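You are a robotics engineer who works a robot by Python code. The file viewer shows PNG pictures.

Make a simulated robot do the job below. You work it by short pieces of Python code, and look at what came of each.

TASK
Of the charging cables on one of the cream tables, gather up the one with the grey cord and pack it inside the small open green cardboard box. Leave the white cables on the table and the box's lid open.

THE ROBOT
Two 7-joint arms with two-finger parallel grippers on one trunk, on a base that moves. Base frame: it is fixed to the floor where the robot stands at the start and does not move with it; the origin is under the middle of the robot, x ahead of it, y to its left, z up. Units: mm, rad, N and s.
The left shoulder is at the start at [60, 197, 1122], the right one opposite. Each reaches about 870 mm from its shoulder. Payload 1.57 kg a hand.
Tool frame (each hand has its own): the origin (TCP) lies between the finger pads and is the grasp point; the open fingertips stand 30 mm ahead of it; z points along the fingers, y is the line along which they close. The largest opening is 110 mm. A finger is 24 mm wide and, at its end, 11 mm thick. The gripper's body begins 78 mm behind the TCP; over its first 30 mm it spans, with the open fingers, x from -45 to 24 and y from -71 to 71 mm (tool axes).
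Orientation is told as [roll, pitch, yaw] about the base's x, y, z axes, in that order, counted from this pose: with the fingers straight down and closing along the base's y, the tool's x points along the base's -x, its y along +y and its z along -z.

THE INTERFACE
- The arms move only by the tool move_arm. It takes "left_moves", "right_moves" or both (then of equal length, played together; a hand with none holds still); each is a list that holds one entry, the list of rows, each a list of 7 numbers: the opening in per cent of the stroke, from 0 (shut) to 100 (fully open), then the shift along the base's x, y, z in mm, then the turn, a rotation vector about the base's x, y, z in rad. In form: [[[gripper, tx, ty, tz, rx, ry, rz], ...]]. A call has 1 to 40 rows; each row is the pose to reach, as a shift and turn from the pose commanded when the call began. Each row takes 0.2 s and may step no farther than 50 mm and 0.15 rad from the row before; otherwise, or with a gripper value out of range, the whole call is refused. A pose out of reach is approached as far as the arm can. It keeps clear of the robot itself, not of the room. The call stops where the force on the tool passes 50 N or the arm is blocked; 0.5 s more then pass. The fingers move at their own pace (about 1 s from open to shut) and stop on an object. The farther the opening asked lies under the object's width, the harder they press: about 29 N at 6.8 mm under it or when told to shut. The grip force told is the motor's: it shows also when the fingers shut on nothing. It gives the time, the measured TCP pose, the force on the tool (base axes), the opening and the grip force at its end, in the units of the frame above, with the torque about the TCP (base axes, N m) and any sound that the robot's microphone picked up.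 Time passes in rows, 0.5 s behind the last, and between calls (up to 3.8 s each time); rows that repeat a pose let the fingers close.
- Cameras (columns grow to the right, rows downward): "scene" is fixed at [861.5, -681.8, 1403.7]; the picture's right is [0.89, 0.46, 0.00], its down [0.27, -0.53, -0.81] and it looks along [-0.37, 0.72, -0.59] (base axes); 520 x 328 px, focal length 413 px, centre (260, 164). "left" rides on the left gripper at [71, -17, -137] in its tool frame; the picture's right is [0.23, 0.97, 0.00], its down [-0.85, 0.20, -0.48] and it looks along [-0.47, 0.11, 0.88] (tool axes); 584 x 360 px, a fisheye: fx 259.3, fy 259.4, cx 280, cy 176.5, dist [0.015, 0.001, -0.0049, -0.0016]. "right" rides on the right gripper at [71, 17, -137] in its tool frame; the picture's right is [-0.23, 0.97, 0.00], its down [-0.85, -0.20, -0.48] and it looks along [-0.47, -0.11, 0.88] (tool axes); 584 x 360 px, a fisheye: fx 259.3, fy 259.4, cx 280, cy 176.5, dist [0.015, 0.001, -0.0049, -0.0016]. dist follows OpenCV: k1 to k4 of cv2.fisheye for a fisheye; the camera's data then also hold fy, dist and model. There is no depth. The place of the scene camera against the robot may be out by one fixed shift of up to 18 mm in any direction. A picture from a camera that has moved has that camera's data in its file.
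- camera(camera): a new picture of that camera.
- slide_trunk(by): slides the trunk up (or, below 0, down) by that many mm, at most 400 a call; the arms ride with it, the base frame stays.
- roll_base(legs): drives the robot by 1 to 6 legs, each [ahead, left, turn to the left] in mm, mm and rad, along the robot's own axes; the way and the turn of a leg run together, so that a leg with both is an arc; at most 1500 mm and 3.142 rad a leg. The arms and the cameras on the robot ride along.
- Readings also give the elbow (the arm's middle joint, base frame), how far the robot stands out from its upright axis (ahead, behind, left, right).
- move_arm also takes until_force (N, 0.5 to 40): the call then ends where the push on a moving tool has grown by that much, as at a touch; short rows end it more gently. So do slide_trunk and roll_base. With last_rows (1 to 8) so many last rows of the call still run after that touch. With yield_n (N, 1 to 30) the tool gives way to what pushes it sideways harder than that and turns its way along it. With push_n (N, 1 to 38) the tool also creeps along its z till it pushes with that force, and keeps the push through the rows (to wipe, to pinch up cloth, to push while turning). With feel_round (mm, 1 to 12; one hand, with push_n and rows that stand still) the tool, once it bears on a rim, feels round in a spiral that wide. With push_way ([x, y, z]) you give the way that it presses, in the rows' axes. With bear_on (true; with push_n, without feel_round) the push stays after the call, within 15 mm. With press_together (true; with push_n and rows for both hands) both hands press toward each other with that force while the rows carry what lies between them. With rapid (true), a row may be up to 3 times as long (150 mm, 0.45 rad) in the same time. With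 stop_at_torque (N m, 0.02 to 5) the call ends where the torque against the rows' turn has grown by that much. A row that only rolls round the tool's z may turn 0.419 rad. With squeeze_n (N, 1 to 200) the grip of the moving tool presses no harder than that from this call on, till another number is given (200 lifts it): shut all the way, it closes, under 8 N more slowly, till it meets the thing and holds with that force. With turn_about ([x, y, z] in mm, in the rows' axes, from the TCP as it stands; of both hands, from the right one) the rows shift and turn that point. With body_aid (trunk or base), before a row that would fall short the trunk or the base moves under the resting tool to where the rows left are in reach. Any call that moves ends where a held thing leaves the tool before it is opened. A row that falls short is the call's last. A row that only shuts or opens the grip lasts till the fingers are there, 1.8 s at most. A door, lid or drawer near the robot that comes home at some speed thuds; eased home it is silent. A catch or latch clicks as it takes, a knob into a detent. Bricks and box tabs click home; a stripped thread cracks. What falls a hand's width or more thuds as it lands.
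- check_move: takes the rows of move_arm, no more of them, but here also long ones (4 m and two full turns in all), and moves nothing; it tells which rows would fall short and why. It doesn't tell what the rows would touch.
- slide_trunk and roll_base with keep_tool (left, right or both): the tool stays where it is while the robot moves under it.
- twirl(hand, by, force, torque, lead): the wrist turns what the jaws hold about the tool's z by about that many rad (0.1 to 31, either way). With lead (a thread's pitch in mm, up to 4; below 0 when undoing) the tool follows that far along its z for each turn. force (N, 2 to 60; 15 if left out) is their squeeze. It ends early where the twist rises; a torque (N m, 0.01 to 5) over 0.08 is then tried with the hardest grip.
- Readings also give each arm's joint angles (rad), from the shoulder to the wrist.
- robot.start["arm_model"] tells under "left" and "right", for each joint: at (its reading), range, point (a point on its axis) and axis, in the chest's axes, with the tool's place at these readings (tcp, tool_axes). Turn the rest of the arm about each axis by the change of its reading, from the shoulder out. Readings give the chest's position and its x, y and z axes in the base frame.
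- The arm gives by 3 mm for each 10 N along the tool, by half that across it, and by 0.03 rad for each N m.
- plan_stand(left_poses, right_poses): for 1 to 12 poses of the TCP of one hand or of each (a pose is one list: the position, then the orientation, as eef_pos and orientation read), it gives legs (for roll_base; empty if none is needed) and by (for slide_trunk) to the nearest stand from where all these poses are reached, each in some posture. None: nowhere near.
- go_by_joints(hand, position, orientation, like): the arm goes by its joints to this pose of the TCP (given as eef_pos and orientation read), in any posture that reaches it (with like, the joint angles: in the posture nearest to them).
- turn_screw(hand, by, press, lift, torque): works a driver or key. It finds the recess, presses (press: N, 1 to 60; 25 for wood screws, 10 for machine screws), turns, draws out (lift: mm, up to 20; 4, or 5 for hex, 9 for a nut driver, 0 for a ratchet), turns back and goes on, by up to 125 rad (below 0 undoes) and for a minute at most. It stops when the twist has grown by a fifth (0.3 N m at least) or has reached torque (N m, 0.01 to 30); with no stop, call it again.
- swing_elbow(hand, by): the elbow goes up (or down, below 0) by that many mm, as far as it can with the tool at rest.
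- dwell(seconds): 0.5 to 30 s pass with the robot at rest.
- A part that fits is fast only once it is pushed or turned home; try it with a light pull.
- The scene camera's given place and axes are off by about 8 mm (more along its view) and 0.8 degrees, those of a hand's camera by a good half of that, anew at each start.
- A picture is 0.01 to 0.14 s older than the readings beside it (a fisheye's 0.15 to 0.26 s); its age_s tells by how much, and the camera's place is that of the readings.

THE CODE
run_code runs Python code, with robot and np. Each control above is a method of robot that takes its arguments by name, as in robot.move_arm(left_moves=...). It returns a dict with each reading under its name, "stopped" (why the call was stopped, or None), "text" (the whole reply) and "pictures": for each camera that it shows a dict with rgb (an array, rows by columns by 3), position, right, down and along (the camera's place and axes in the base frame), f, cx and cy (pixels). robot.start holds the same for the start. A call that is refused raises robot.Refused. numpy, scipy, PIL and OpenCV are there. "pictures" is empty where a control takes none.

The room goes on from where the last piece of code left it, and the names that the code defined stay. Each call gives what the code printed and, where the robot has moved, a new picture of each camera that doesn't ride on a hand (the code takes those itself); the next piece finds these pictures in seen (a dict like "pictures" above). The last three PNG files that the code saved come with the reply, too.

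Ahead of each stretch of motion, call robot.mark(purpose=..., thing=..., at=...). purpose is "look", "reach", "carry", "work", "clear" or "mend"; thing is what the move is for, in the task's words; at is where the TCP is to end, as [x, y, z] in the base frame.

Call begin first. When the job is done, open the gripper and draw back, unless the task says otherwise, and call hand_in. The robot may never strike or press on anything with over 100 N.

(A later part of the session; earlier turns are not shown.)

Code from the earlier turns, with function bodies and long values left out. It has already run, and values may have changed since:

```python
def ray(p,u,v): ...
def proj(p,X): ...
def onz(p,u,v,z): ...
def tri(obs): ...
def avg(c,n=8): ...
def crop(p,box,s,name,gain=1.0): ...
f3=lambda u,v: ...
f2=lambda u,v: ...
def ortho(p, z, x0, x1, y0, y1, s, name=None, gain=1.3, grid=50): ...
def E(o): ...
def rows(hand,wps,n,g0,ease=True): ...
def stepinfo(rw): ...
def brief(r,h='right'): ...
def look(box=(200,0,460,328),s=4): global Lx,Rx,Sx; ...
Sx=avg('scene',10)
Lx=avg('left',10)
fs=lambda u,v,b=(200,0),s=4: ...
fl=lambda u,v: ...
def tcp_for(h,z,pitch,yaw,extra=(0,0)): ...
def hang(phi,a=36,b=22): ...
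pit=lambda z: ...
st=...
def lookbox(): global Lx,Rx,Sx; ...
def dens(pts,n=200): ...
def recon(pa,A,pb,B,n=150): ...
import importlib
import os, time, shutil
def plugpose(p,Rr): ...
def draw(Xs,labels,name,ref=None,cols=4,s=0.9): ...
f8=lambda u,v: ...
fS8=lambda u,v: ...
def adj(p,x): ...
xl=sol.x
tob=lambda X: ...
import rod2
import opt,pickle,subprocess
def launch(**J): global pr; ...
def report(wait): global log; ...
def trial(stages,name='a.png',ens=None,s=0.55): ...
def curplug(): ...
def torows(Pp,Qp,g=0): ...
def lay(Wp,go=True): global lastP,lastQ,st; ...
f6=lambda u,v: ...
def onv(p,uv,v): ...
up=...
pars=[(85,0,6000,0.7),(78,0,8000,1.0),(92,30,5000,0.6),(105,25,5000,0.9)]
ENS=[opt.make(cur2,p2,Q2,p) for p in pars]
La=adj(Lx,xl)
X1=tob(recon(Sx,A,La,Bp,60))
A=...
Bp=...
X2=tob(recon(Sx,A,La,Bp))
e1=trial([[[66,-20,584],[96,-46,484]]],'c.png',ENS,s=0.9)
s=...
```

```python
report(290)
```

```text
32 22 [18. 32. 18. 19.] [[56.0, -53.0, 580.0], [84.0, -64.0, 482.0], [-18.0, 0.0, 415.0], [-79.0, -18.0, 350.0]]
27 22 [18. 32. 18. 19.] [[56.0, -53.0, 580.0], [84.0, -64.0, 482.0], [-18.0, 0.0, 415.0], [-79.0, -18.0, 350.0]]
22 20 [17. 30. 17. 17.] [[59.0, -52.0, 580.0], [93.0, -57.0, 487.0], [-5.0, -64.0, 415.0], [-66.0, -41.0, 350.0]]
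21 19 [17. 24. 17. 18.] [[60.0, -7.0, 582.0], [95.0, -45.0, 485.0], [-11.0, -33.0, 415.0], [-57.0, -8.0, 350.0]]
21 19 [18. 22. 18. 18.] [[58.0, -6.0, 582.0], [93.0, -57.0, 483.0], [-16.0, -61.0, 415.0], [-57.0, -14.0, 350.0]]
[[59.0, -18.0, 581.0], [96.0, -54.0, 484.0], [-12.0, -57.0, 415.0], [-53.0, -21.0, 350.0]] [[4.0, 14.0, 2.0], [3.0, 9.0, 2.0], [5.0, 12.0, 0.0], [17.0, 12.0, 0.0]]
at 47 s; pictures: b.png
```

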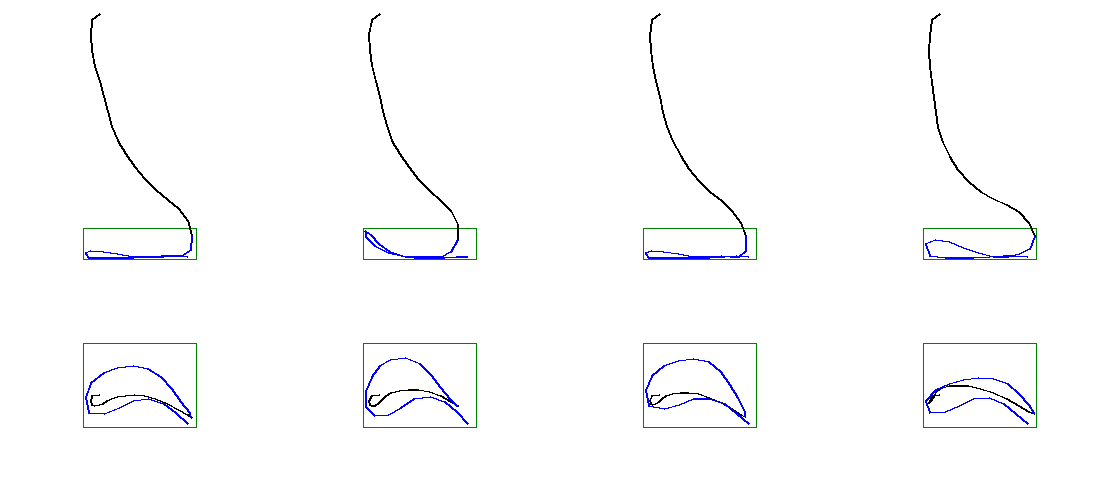

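```python
import types
def loadmod(n):
    m=types.ModuleType(n);exec(compile(open(n+'.py').read(),n+'.py','exec'),m.__dict__);return m
opt=loadmod('opt');rod2=opt.rod2=loadmod('rod2')
up=[onv(Sx,fs(u,v,(280,0),4),vv) for u,v,vv in [(785,215,-56),(720,335,-54),(680,455,-48),(630,535,-42),(560,630,-32),(510,730,-22)]]
print(np.round(up))
cur3=np.array([tuple(u) for u in up]+[(60,-17,205),(63,-18,170),(58,-17,135),(50,2,100),(38,30,74),(8,47,48),(-29,46,33),(-59,39,23),(-76,12,14),(-66,-16,10),(-35,-22,8),(4,-16,6),(33,-25,4),(52,-39,5),(68,-55,4)])
p3,Q3=curplug()
pars=[(85,0,6000,0.7),(80,20,5000,0.5),(92,30,5000,0.6),(88,45,4000,0.8)]
ENS=[opt.make(cur3,p3,Q3,p) for p in pars];print(ENS[0][0].L)
draw([e[0].pts() for e in ENS],['']*4,'c.png',cur3,s=0.7)
launch(cur=cur3,p=p3,Q=Q3,yaw=0.4,pars=pars,mu=[[0,-55,415,24],[-55,-10,340,24],[10,20,250,15],[75,10,160,-10],[50,-5,70,-45],[38,0,10,-60]],sg=[[25,25,0,0],[25,25,15,0],[25,25,0,15],[25,25,0,25],[20,20,0,25],[8,8,0,25]],iters=7,pop=28,el=7)
report(280)
```

```text
[[ 88. -56. 469.]
 [ 82. -54. 432.]
 [ 82. -48. 391.]
 [ 77. -42. 359.]
 [ 66. -32. 314.]
 [ 61. -22. 262.]]
758.0626915849977
running

113 26 [27. 27. 27. 25.] [[11.0, -46.0, 415.0, 24.0], [-25.0, -19.0, 318.0, 24.0], [56.0, -4.0, 250.0, 5.0], [65.0, 11.0, 160.0, -17.0], [21.0, -16.0, 70.0, -71.0], [24.0, 10.0, 10.0, -108.0]]
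27 26 [26. 26. 26. 26.] [[40.0, -64.0, 415.0, 24.0], [-16.0, -20.0, 346.0, 24.0], [2.0, -19.0, 250.0, 18.0], [103.0, 26.0, 160.0, 3.0], [49.0, -15.0, 70.0, -67.0], [27.0, -4.0, 10.0, -27.0]]
[[11.0, -60.0, 415.0, 24.0], [-35.0, -6.0, 337.0, 24.0], [25.0, 1.0, 250.0, 10.0], [105.0, 7.0, 160.0, -11.0], [35.0, -15.0, 70.0, -41.0], [28.0, 0.0, 10.0, -76.0]] [[20.0, 15.0, 0.0, 0.0], [18.0, 12.0, 11.0, 0.0], [24.0, 18.0, 0.0, 6.0], [18.0, 13.0, 0.0, 10.0], [10.0, 8.0, 0.0, 24.0], [6.0, 6.0, 0.0, 24.0]]
at 47 s; pictures: c.png, b.png
```

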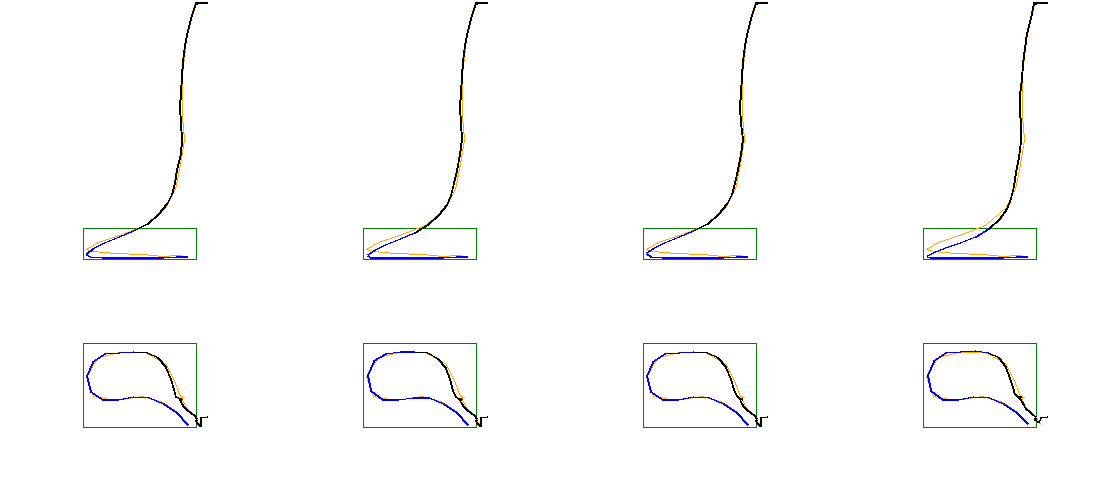

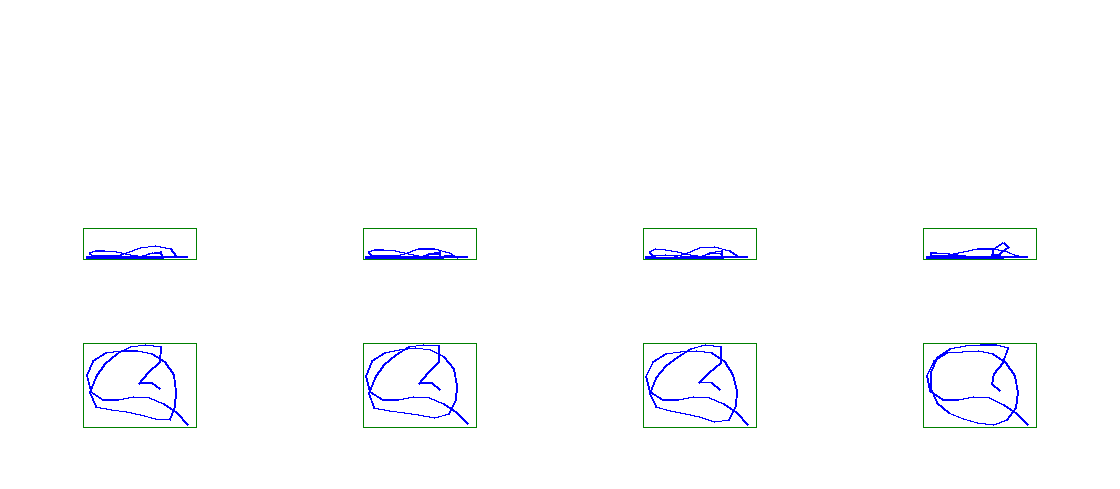

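```python
subprocess.run(['pkill','-P',str(pr.pid)]) if shutil.which('pkill') else None
pr.kill()
def lay(Wp,go=True,**kw):
    global st,lastP,lastQ
    y0=st['right_orientation'][2]
    Pp,_=opt.path(np.r_[curplug()[0],y0*60],np.array(Wp,float));Qp=opt.ori(Pp[:,2],Pp[:,3]/60);rw=torows(Pp[:,:3],Qp)
    c=robot.check_move(right_moves=[rw])['text'];print(len(rw),stepinfo(rw),c)
    if go and 'every row' in c:
        lastP,lastQ=Pp,Qp
        st=robot.move_arm(right_moves=[rw],**kw);brief(st);print('plug',curplug()[0].round())
lay([[25,-58,415,24],[-25,-15,335,24],[25,-5,250,10],[95,10,160,-10],[40,-12,70,-50],[27,0,10,-70]],go=False)
lay([[25,-58,415,24],[-25,-15,335,24]])
lookbox()
```

```text
29 (np.float64(27.2), 0.14739773917796287) every row is in reach
11 (np.float64(23.7), 0.028036605159600964) every row is in reach
stopped None t 49.4 {'right_eef_pos': [739.4, -194.0, 1128.5], 'right_orientation': [-0.008, -0.641, 0.4], 'right_force': [0.1, 0.3, 0.4], 'right_wrist_torque': [0.01, -0.04, -0.02], 'right_opening': 14.8, 'right_gripper_force': 18.4, 'right_joint angles': [1.798, 0.688, 1.923, 2.142, -1.002, 0.759, 0.565], 'right_elbow': [372.9, -450.8, 1370.0]} [179.4, -109.9, 1120.6]
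right joints allow a turn about the tool's z of: [3.142, -3.665]
plug [-25. -16. 337.]
at 49 s; pictures: scene, a.png, b.png, c.png
```

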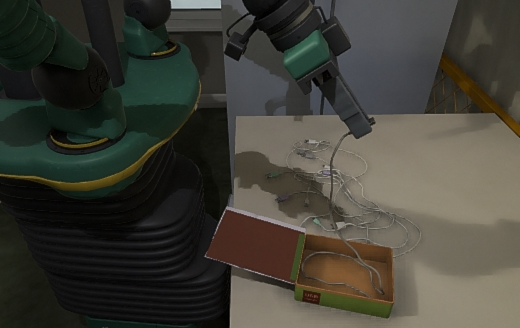

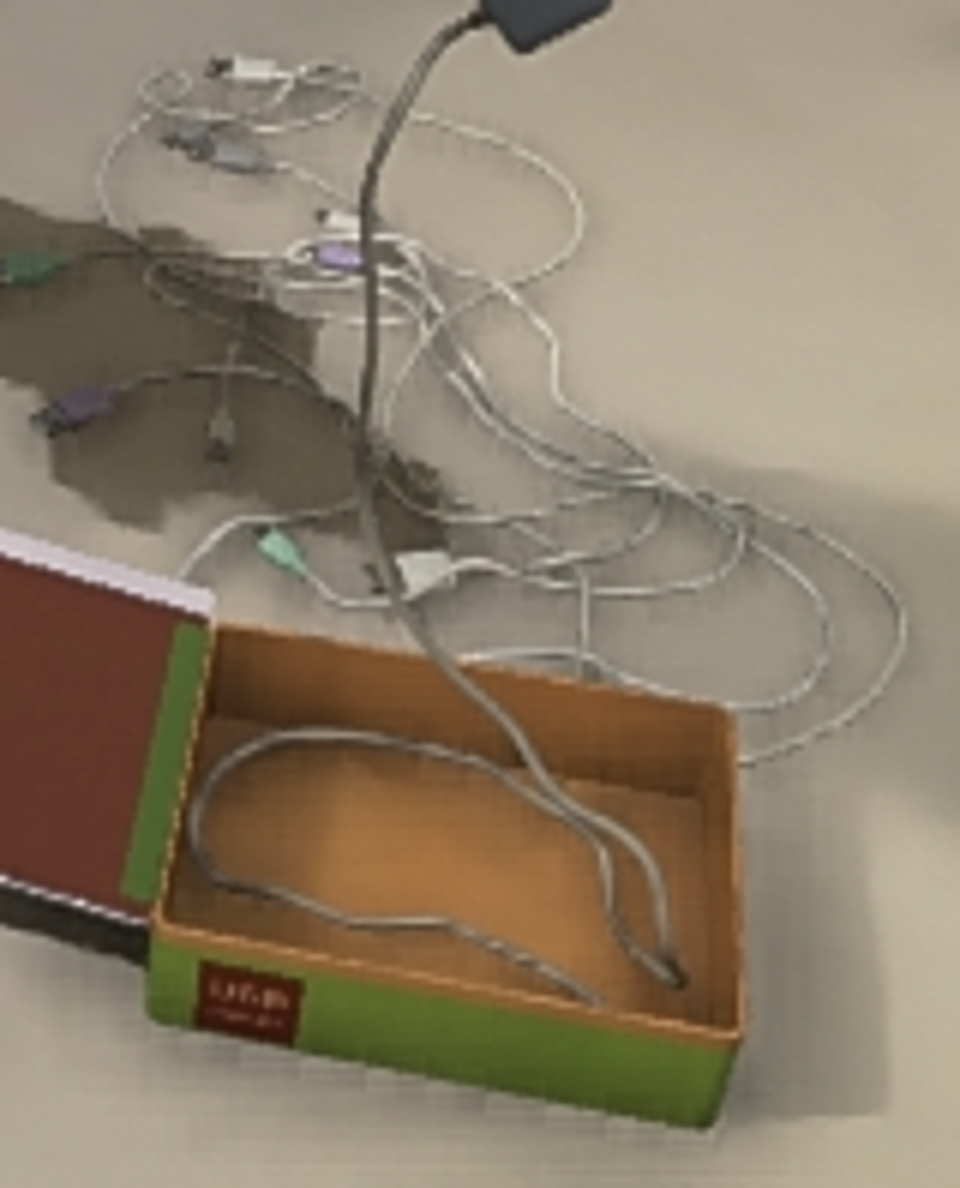

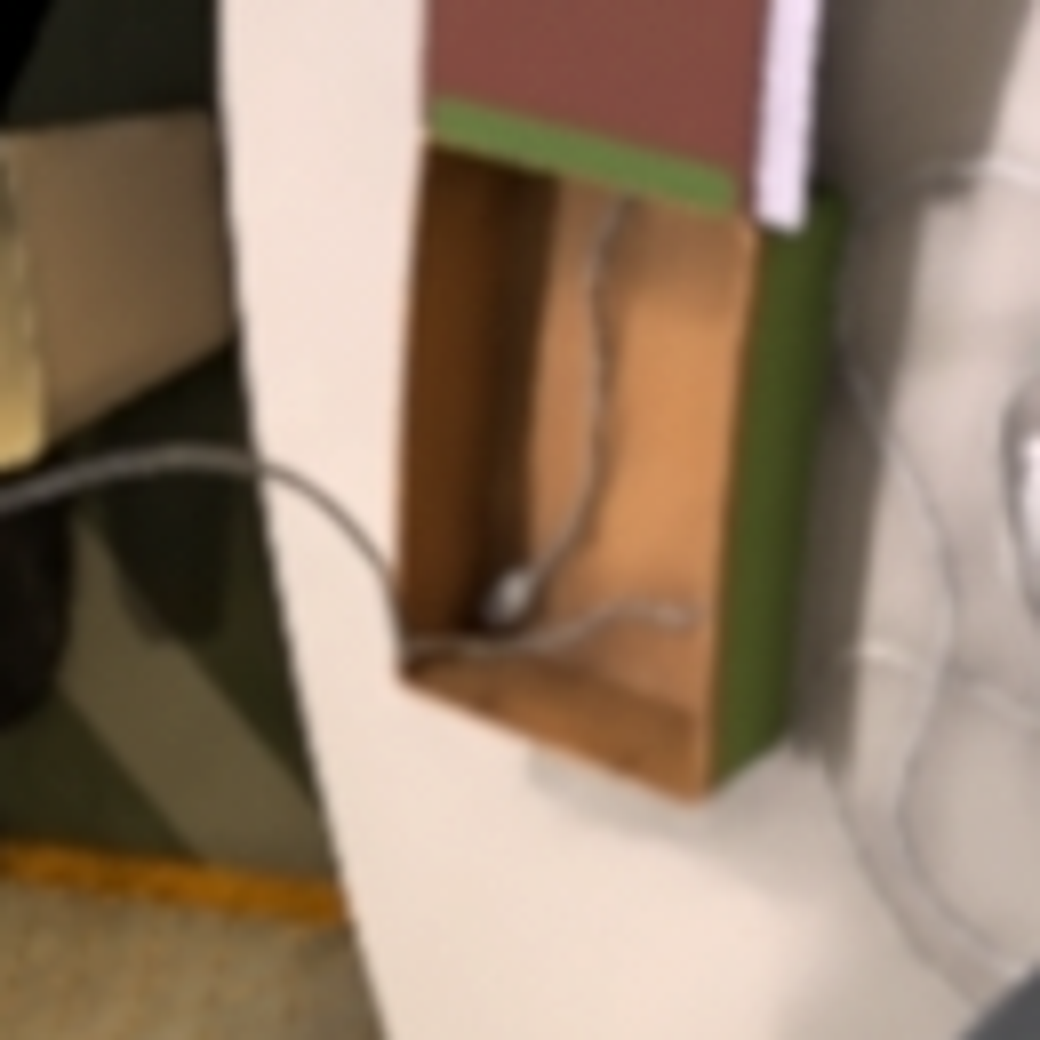

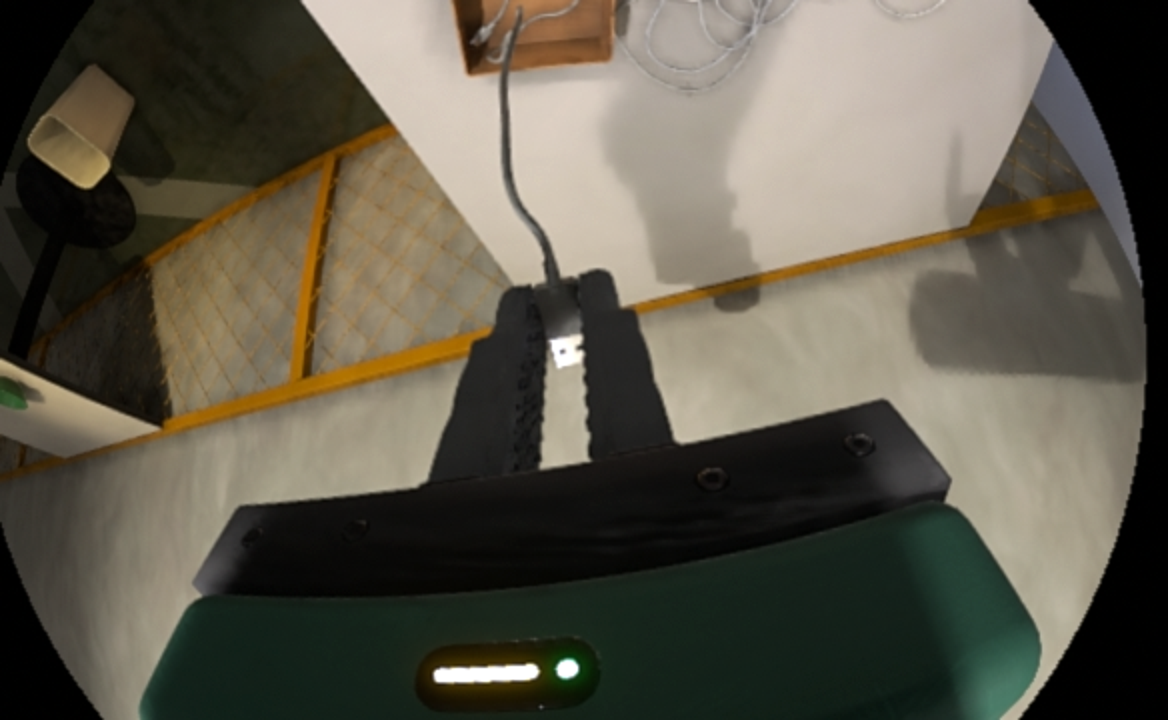

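```python
La=adj(Lx,xl)
A=[f6(*p) for p in [(595,838),(608,880),(615,930),(650,968),(680,985),(668,950),(658,890),(630,845),(575,810),(530,760),(480,700),(425,640),(385,570),(364,500),(366,420)]]
Bp=[f8(*p) for p in [(690,614),(655,608),(610,615),(560,635),(490,648),(440,646),(405,657),(398,610),(375,560),(335,510),(280,472),(200,456),(110,470),(0,502)]]
X2=tob(recon(Sx,A,La,Bp));print(X2[::8].round(0).tolist())
print([tob(onz(Sx,*f6(*p),778)).round().tolist() for p in [(560,810),(480,762),(400,742),(300,735),(230,760),(195,820)]])
Xs=[]
for r_,s_ in ENS:
    r_.load(s_);r_.run(lastP[:,:3],lastQ,0.2);Xs.append(r_.run(lastP[-1:,:3],lastQ[-1:],0.6)[-1]);print(r_.pts()[::2].round().astype(int).tolist())
ENSb=[(r_,r_.state()) for r_,_ in ENS]
draw(Xs,['']*4,'a.png',X2)
```

```text
[[45.0, 25.0, 10.0], [50.0, 13.0, 5.0], [54.0, 2.0, -2.0], [60.0, -12.0, 3.0], [66.0, -22.0, 10.0], [68.0, -31.0, 21.0], [60.0, -30.0, 42.0], [57.0, -36.0, 56.0], [52.0, -36.0, 72.0], [42.0, -31.0, 79.0], [31.0, -29.0, 82.0], [20.0, -26.0, 90.0], [11.0, -22.0, 98.0], [1.0, -19.0, 108.0], [-9.0, -18.0, 117.0], [-19.0, -18.0, 128.0], [-27.0, -16.0, 140.0], [-34.0, -15.0, 153.0], [-39.0, -15.0, 168.0], [-40.0, -21.0, 178.0], [-42.0, -21.0, 191.0], [-43.0, -23.0, 203.0], [-43.0, -27.0, 212.0]]
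[[33.0, 39.0, 7.0], [7.0, 53.0, 7.0], [-19.0, 55.0, 7.0], [-51.0, 51.0, 7.0], [-72.0, 35.0, 7.0], [-80.0, 7.0, 7.0]]
[[-25, -15, 335], [-40, -31, 313], [-48, -27, 269], [-50, -25, 225], [-57, -19, 181], [-48, -17, 137], [-25, -25, 99], [6, -43, 72], [32, -57, 40], [45, -34, 7], [45, 10, 2], [16, 43, 2], [-28, 48, 3], [-69, 33, 3], [-72, -9, 2], [-31, -20, 2], [13, -17, 2], [52, -39, 4]]
[[-25, -15, 335], [-39, -31, 313], [-47, -28, 269], [-49, -27, 225], [-57, -21, 181], [-52, -19, 137], [-32, -27, 97], [-2, -44, 69], [25, -57, 37], [42, -31, 7], [43, 13, 3], [15, 46, 2], [-29, 50, 3], [-70, 34, 3], [-72, -8, 2], [-31, -20, 2], [13, -18, 2], [52, -39, 3]]
[[-25, -15, 335], [-40, -31, 312], [-46, -29, 268], [-46, -30, 223], [-51, -26, 179], [-42, -25, 135], [-20, -32, 97], [11, -46, 68], [39, -57, 35], [49, -31, 4], [46, 13, 3], [16, 45, 2], [-29, 48, 3], [-69, 33, 4], [-72, -9, 2], [-31, -20, 2], [13, -17, 2], [52, -40, 4]]
[[-25, -15, 335], [-43, -25, 309], [-51, -25, 265], [-53, -27, 221], [-60, -23, 177], [-52, -22, 133], [-30, -30, 95], [3, -45, 68], [33, -57, 38], [49, -34, 6], [47, 10, 2], [18, 43, 2], [-26, 48, 3], [-67, 34, 3], [-71, -8, 2], [-31, -20, 2], [13, -18, 2], [52, -39, 3]]
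at 49 s; pictures: a.png
```

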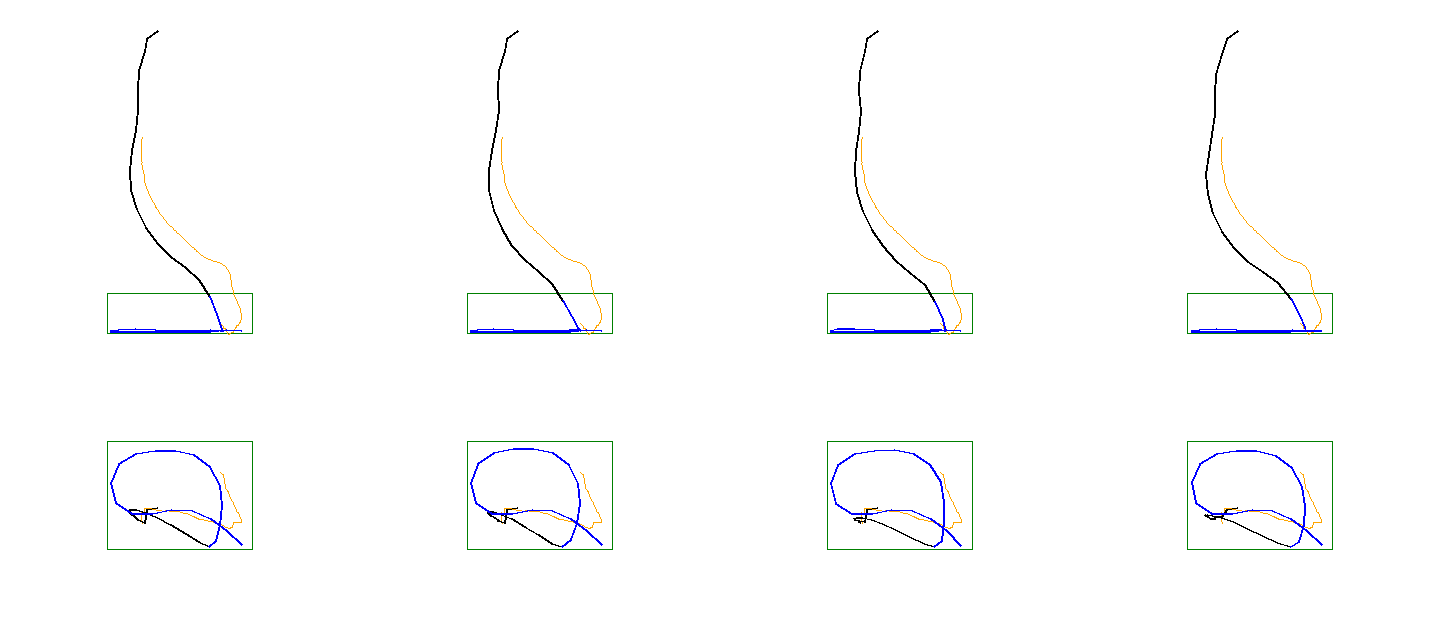

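```python
up=[onv(Sx,f6(u,v),vv) for u,v,vv in [(425,60,-28),(378,160,-30),(370,310,-26)]]
print(np.round(up))
cur4=np.array([tuple(u) for u in up]+[(-44,-21,200),(-38,-16,163),(-19,-18,128),(11,-22,98),(38,-30,80),(56,-34,58),(66,-32,32),(66,-22,10),(54,2,4),(46,24,6),(30,42,5),(-5,54,5),(-48,52,6),(-72,33,7),(-78,7,7),(-66,-16,6),(-35,-22,5),(4,-16,4),(33,-25,3),(52,-39,4),(68,-55,4)])
p4,Q4=curplug()
pars=[(85,0,6000,0.7),(100,20,5000,0.5),(92,30,5000,0.6),(88,45,4000,0.8)]
ENS=[opt.make(cur4,p4,Q4,p) for p in pars];print(ENS[0][0].L)
draw([e[0].pts() for e in ENS],['']*4,'c.png',cur4,s=0.7)
launch(cur=cur4,p=p4,Q=Q4,yaw=0.4,pars=pars,mu=[[5,0,250,15],[85,10,160,-10],[40,-12,70,-45],[27,0,10,-60]],sg=[[25,25,0,15],[25,25,0,25],[20,20,0,25],[8,8,0,25]],iters=4,pop=24,el=7)
report(285)
```

```text
[[-40. -28. 323.]
 [-48. -30. 295.]
 [-45. -26. 247.]]
758.5157166045773

77 19 [19. 18. 20. 18.] [[-15.0, -33.0, 250.0, 15.0], [86.0, -9.0, 160.0, 26.0], [49.0, -19.0, 70.0, -58.0], [4.0, 1.0, 10.0, -85.0]]
22 16 [16. 16. 16. 16.] [[-11.0, -2.0, 250.0, 28.0], [82.0, -24.0, 160.0, -8.0], [30.0, 5.0, 70.0, -58.0], [38.0, -7.0, 10.0, -68.0]]
17 16 [16. 16. 16. 16.] [[1.0, -36.0, 250.0, 23.0], [57.0, 3.0, 160.0, -19.0], [52.0, -23.0, 70.0, -73.0], [24.0, -5.0, 10.0, -70.0]]
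16 16 [16. 16. 16. 16.] [[1.0, -36.0, 250.0, 23.0], [57.0, 3.0, 160.0, -19.0], [52.0, -23.0, 70.0, -73.0], [24.0, -5.0, 10.0, -70.0]]
[[-1.0, -25.0, 250.0, 26.0], [73.0, -15.0, 160.0, -9.0], [41.0, -2.0, 70.0, -68.0], [30.0, -5.0, 10.0, -74.0]] [[7.0, 12.0, 0.0, 5.0], [11.0, 10.0, 0.0, 10.0], [8.0, 10.0, 0.0, 9.0], [7.0, 4.0, 0.0, 10.0]]
at 49 s; pictures: c.png, b.png
```

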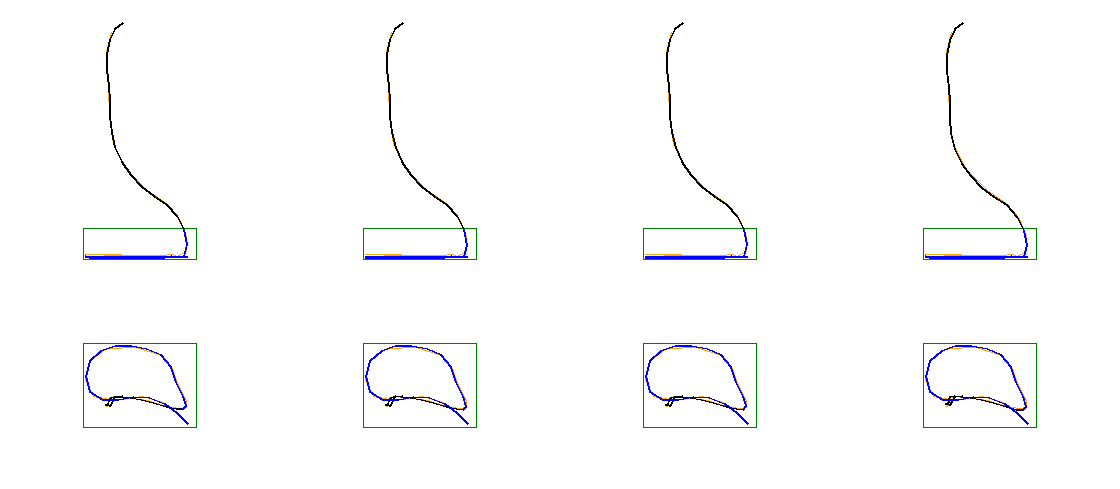

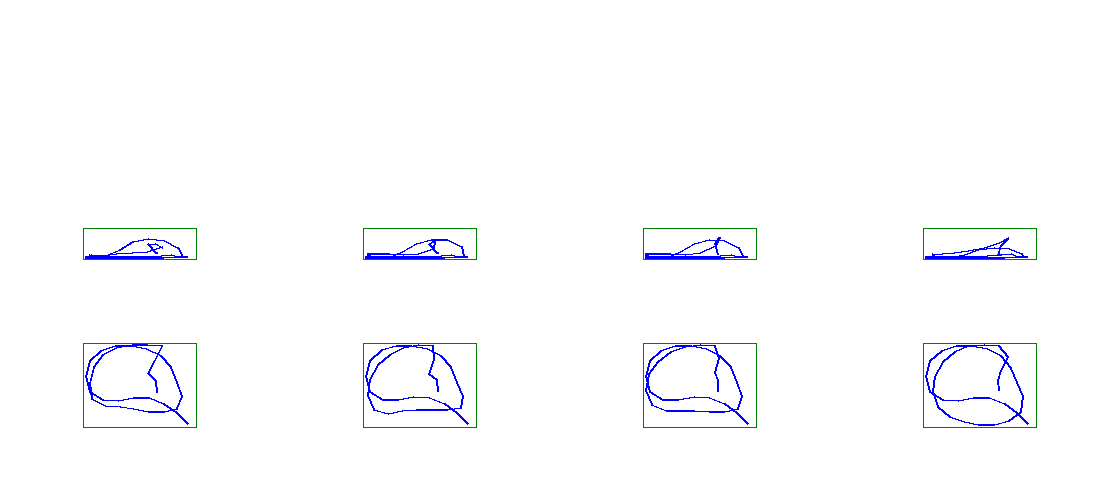

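```python
lay([[0,-25,250,20],[73,-12,160,-12],[44,-4,70,-62],[32,-5,10,-72]],go=False)
lay([[0,-25,250,20],[73,-12,160,-12]])
lookbox()
```

```text
19 (np.float64(24.9), 0.2042468842763672) every row is in reach
11 (np.float64(25.0), 0.12714051924649747) every row is in reach
stopped None t 52.7 {'right_eef_pos': [842.0, -161.1, 954.9], 'right_orientation': [0.003, -0.245, -0.201], 'right_force': [0.5, -0.5, -0.6], 'right_wrist_torque': [0.01, 0.0, -0.02], 'right_opening': 14.8, 'right_gripper_force': 17.7, 'right_joint angles': [0.777, 0.913, 1.007, 1.543, -1.059, 1.028, 1.101], 'right_elbow': [554.3, -338.8, 1298.9]} [179.5, -109.3, 1121.1]
right joints allow a turn about the tool's z of: [3.142, -4.189]
plug [ 73. -13. 159.]
at 53 s; pictures: scene, a.png, b.png, c.png
```

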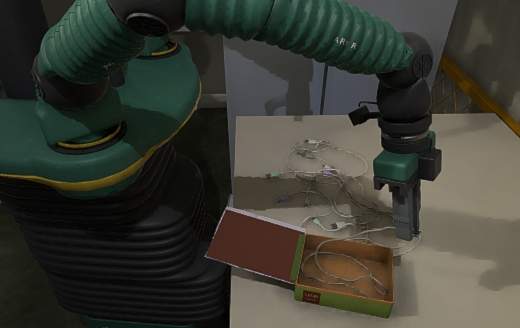

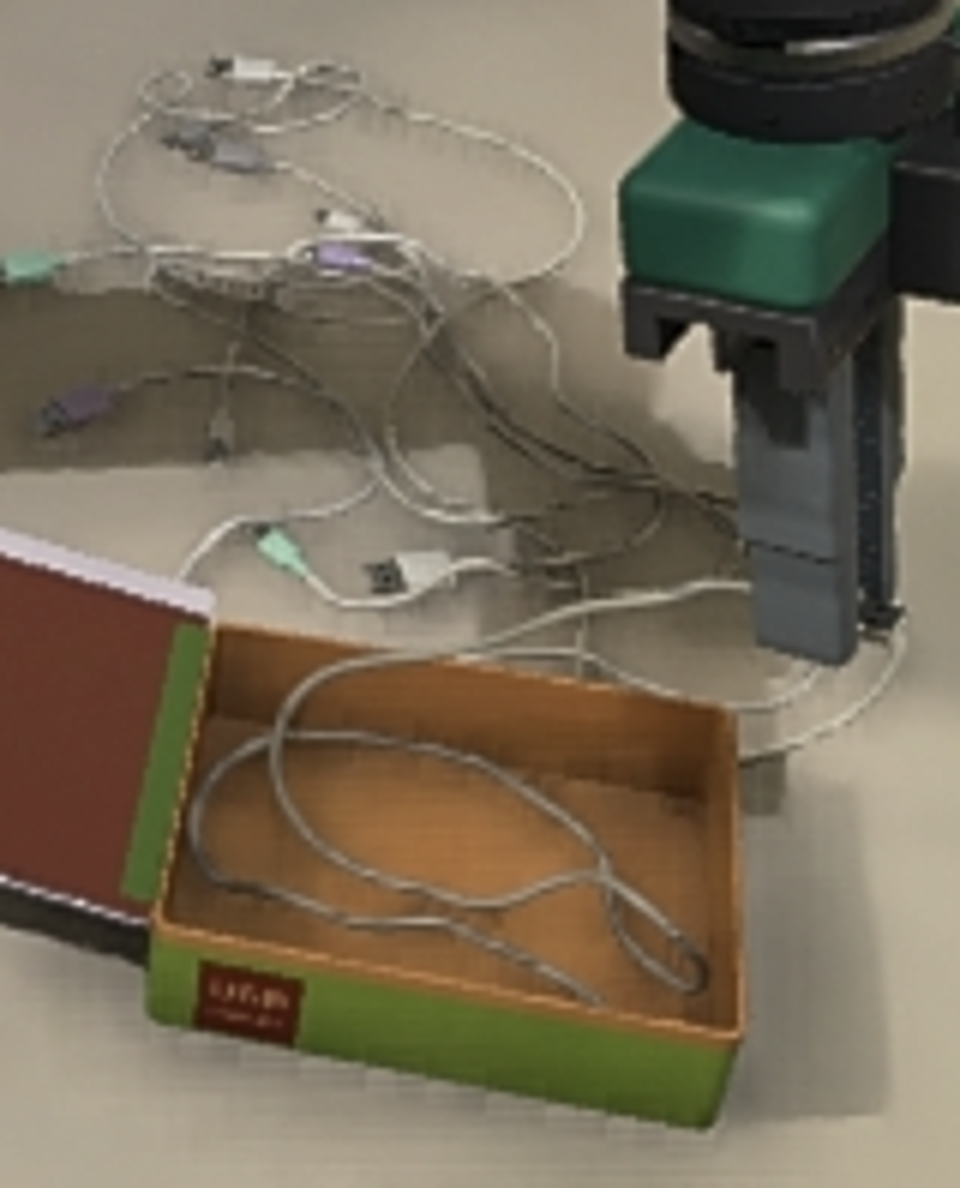

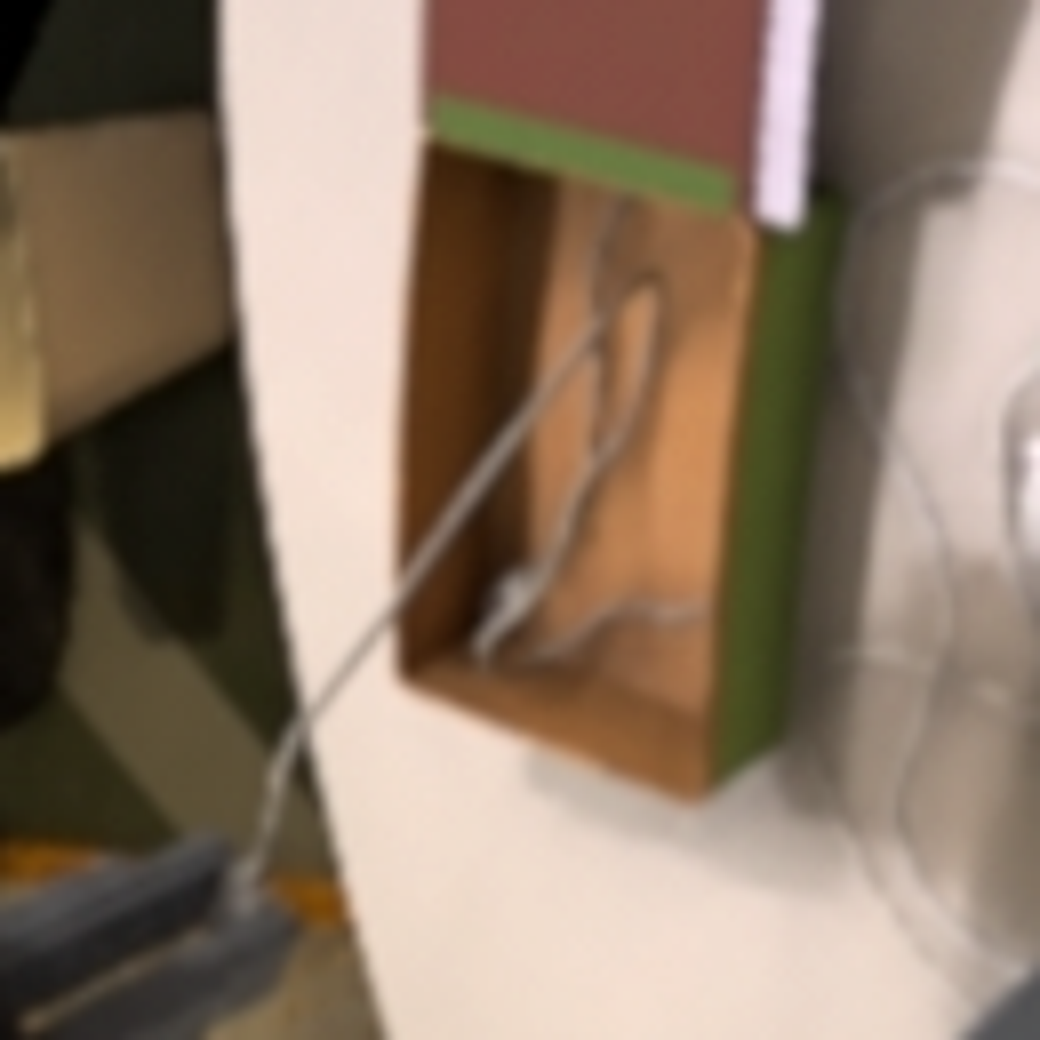

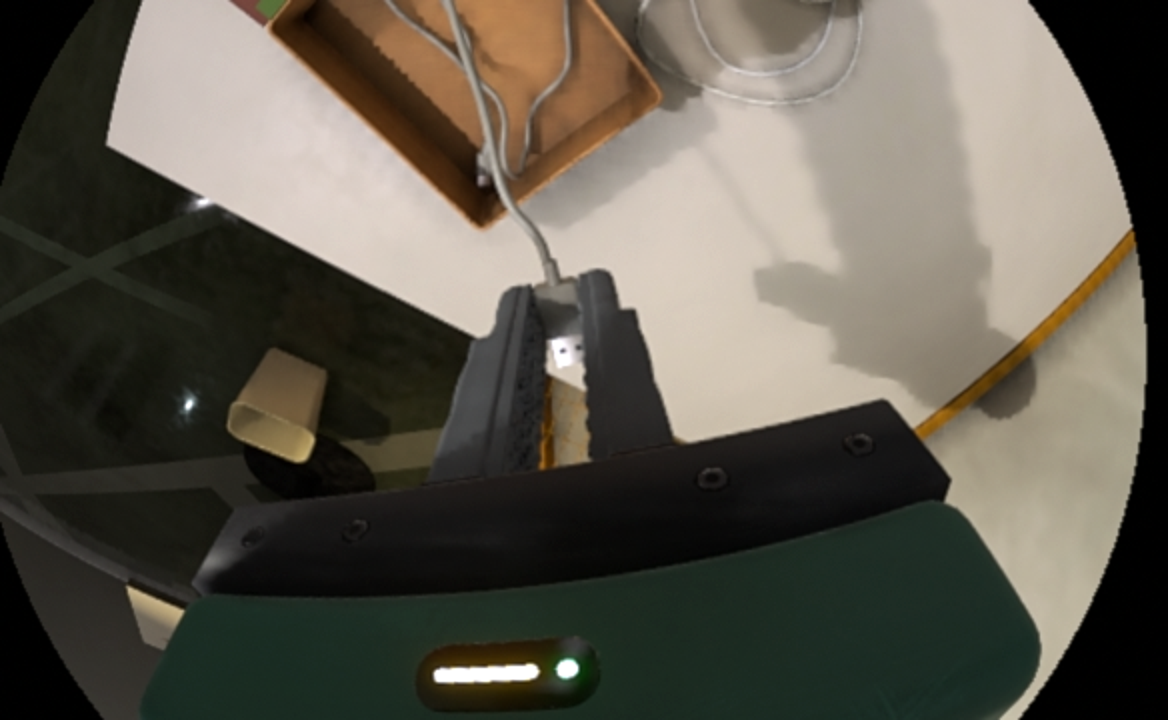

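```python
La=adj(Lx,xl)
A=[f6(*p) for p in [(705,968),(680,935),(640,900),(595,875),(550,885),(505,903),(450,900),(390,882),(330,852),(290,810),(275,760),(285,710),(330,672),(400,655),(480,645),(560,615),(650,598),(710,585)]]
Bp=[f8(*p) for p in [(482,655),(497,625),(535,585),(565,530),(585,485),(620,435),(642,380),(656,320),(650,283),(625,298),(590,335),(540,395),(480,480),(420,565),(360,650),(310,720),(278,775)]]
X2=tob(recon(Sx,A,La,Bp));print(X2[::7].round(0).tolist())
print(tob(tri([(Sx,*f6(735,710)),(Rx,*f2(662,98))])[0]),tob(tri([(Sx,*f6(742,1035)),(Rx,*f2(482,230))])[0]),tob(tri([(Sx,*f6(153,922)),(Rx,*f2(268,26))])[0]))
print([tob(onz(Rx,*f2(*p),815)).round() for p in [(662,98),(482,230),(268,26)]])
Xs=[]
for r_,s_ in ENS:
    r_.load(s_);r_.run(lastP[:,:3],lastQ,0.2);Xs.append(r_.run(lastP[-1:,:3],lastQ[-1:],0.6)[-1])
ENSb=[(r_,r_.state()) for r_,_ in ENS]
draw(Xs,['']*4,'a.png',X2)
```

```text
[[70.0, -36.0, 36.0], [62.0, -30.0, 43.0], [51.0, -22.0, 45.0], [39.0, -13.0, 40.0], [29.0, -12.0, 30.0], [18.0, -13.0, 21.0], [8.0, -10.0, 13.0], [-4.0, -6.0, 8.0], [-18.0, -2.0, 7.0], [-33.0, 1.0, 8.0], [-45.0, 5.0, 15.0], [-53.0, 10.0, 27.0], [-57.0, 19.0, 38.0], [-54.0, 22.0, 54.0], [-47.0, 22.0, 65.0], [-40.0, 20.0, 75.0], [-31.0, 17.0, 83.0], [-22.0, 14.0, 90.0], [-13.0, 11.0, 96.0], [-4.0, 8.0, 104.0], [5.0, 6.0, 112.0], [12.0, 4.0, 121.0], [20.0, 2.0, 130.0], [29.0, -1.0, 138.0], [37.0, -5.0, 145.0], [46.0, -7.0, 151.0]]
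[77.787659   61.11571081 39.6       ] [ 77.70779265 -61.65840544  39.9       ] [-86.42476755 -60.65706516  41.4       ]
[array([71., 60., 44.]), array([ 72., -60.,  44.]), array([-89., -59.,  44.])]
at 53 s; pictures: a.png
```

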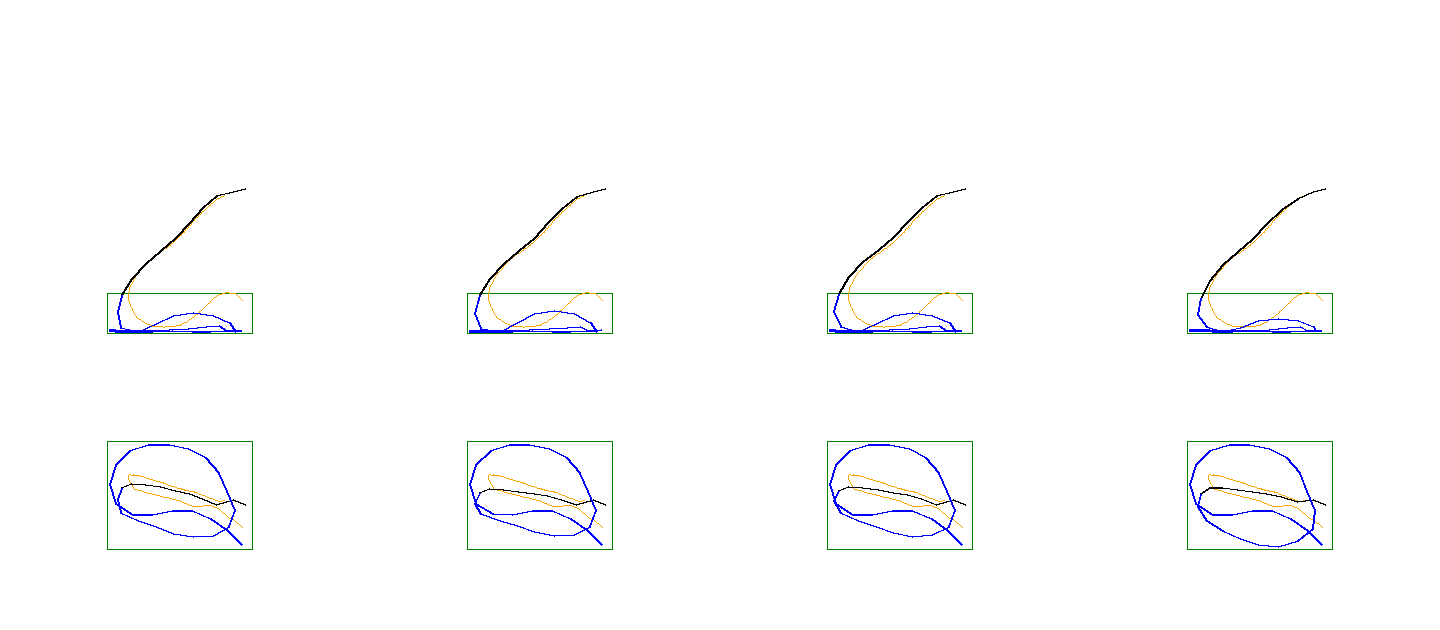

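```python
cur5=np.array([(42,-6,148),(20,2,130),(-4,8,104),(-31,17,83),(-54,22,54),(-54,11,28),(-33,1,8),(-4,-6,7),(18,-12,21),(39,-15,39),(56,-25,44),(71,-35,30),(70,-25,10),(55,0,4),(46,24,6),(30,42,5),(-5,54,5),(-48,52,6),(-72,33,7),(-78,7,7),(-66,-16,6),(-35,-22,4),(4,-17,3),(33,-25,3),(52,-39,4),(68,-55,4)],float)
p5,Q5=curplug()
pars=[(85,0,6000,0.7),(100,20,5000,0.5),(80,0,12000,0.7),(88,45,4000,0.8)]
ENS=[opt.make(cur5,p5,Q5,p) for p in pars];print(ENS[0][0].L)
_path=opt.path
Xs=[];lb=[]
cands=[[[52,-12,75,-55],[38,-15,12,-72]],[[55,-20,75,-45],[38,-15,12,-50]],[[50,-15,75,-70],[36,-15,12,-85]]]
for Wc in cands:
    Pp,_=_path(np.r_[p5,-12],np.array(Wc,float),speed=75);Pp=np.vstack([Pp,Pp[-1]])
    for r_,s_ in ENS:
        r_.load(s_);r_.run(Pp[:,:3],opt.ori(Pp[:,2],Pp[:,3]/60),0.2);X=r_.release();Xs.append(X);lb.append(f'{opt.cost(X):.0f} zmax {X[:,2].max():.0f}')
draw(Xs,lb,'a.png',cols=4,s=0.6);print(lb)
```

```text
759.2059474702166
['0 zmax 23', '0 zmax 13', '1 zmax 35', '24 zmax 45', '0 zmax 29', '0 zmax 23', '0 zmax 17', '22 zmax 44', '0 zmax 23', '0 zmax 16', '1 zmax 35', '23 zmax 45']
at 53 s; pictures: a.png
```

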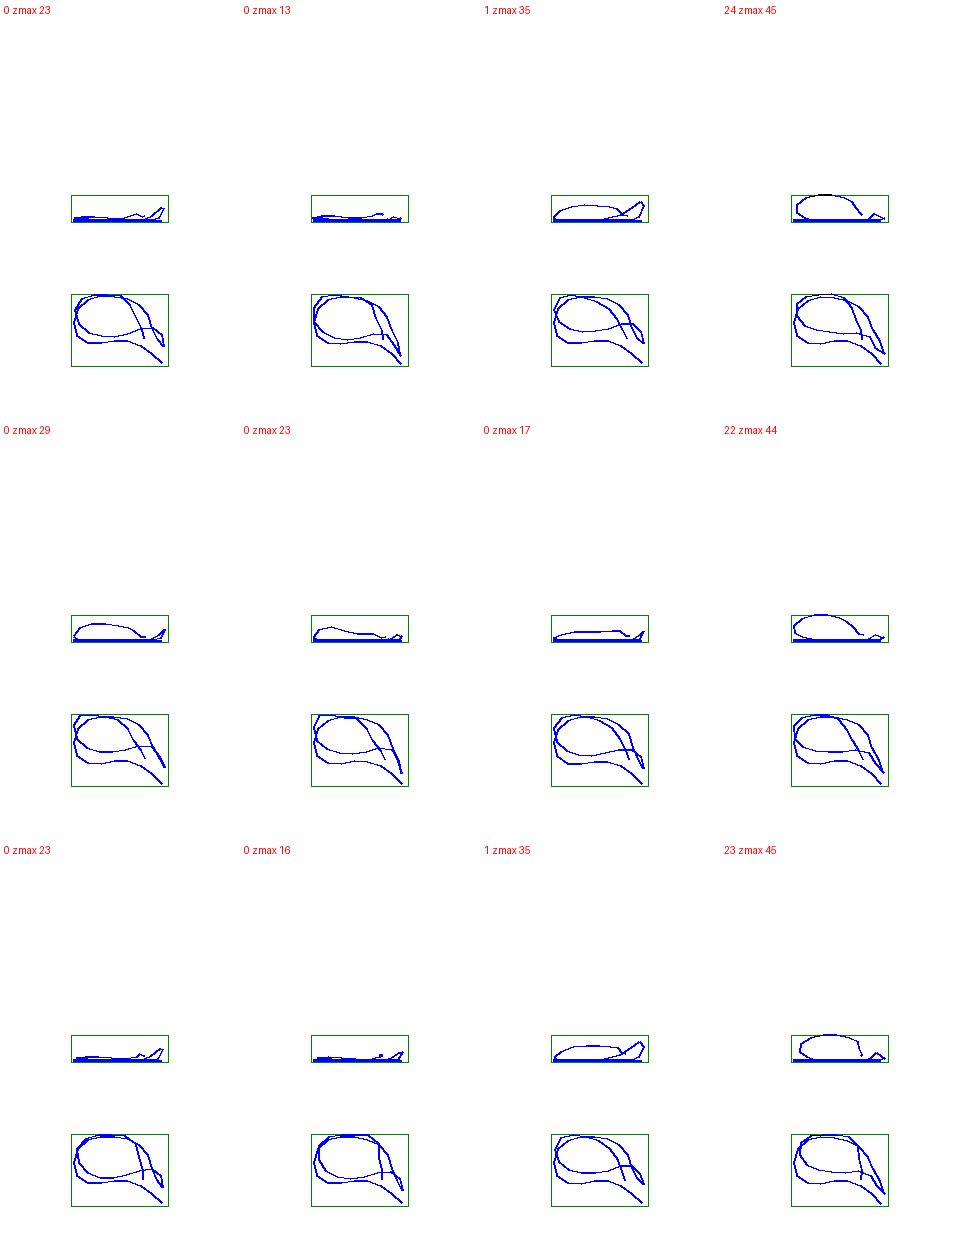

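```python
Pp,_=opt.path(np.r_[curplug()[0],st['right_orientation'][2]*60],np.array([[47,-17,78,-50],[38,-17,14,-62]],float),speed=80)
Qp=opt.ori(Pp[:,2],Pp[:,3]/60);rw=torows(Pp[:,:3],Qp);print(Pp.round().tolist(),stepinfo(rw))
c=robot.check_move(right_moves=[rw])['text'];print(c)
if 'every row' in c and stepinfo(rw)[1]<0.15:
    robot.mark(purpose="carry",thing="grey cable's USB plug, into the green box",at=[815,-175,811])
    st=robot.move_arm(right_moves=[rw]);brief(st);print(curplug()[0].round())
    lookbox()
```

```text
[[72.0, -13.0, 155.0, -14.0], [68.0, -14.0, 146.0, -19.0], [63.0, -15.0, 131.0, -27.0], [57.0, -16.0, 115.0, -35.0], [52.0, -16.0, 99.0, -43.0], [48.0, -17.0, 82.0, -49.0], [44.0, -17.0, 64.0, -54.0], [42.0, -17.0, 46.0, -57.0], [40.0, -17.0, 29.0, -60.0], [38.0, -17.0, 19.0, -61.0], [38.0, -17.0, 14.0, -62.0]] (np.float64(18.4), 0.14081893564592055)
every row is in reach
stopped None t 55.3 {'right_eef_pos': [815.1, -174.5, 811.1], 'right_orientation': [0.004, 0.008, -1.031], 'right_force': [0.4, 0.3, 0.6], 'right_wrist_torque': [0.02, -0.05, -0.02], 'right_opening': 14.8, 'right_gripper_force': 18.2, 'right_joint angles': [0.686, 1.169, 0.785, 1.419, -0.925, 0.941, 1.766], 'right_elbow': [598.6, -336.3, 1219.9]} [179.6, -109.4, 1120.6]
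right joints allow a turn about the tool's z of: [2.269, -4.887]
[ 38. -17.  14.]
at 55 s; pictures: scene, a.png, b.png, c.png
```

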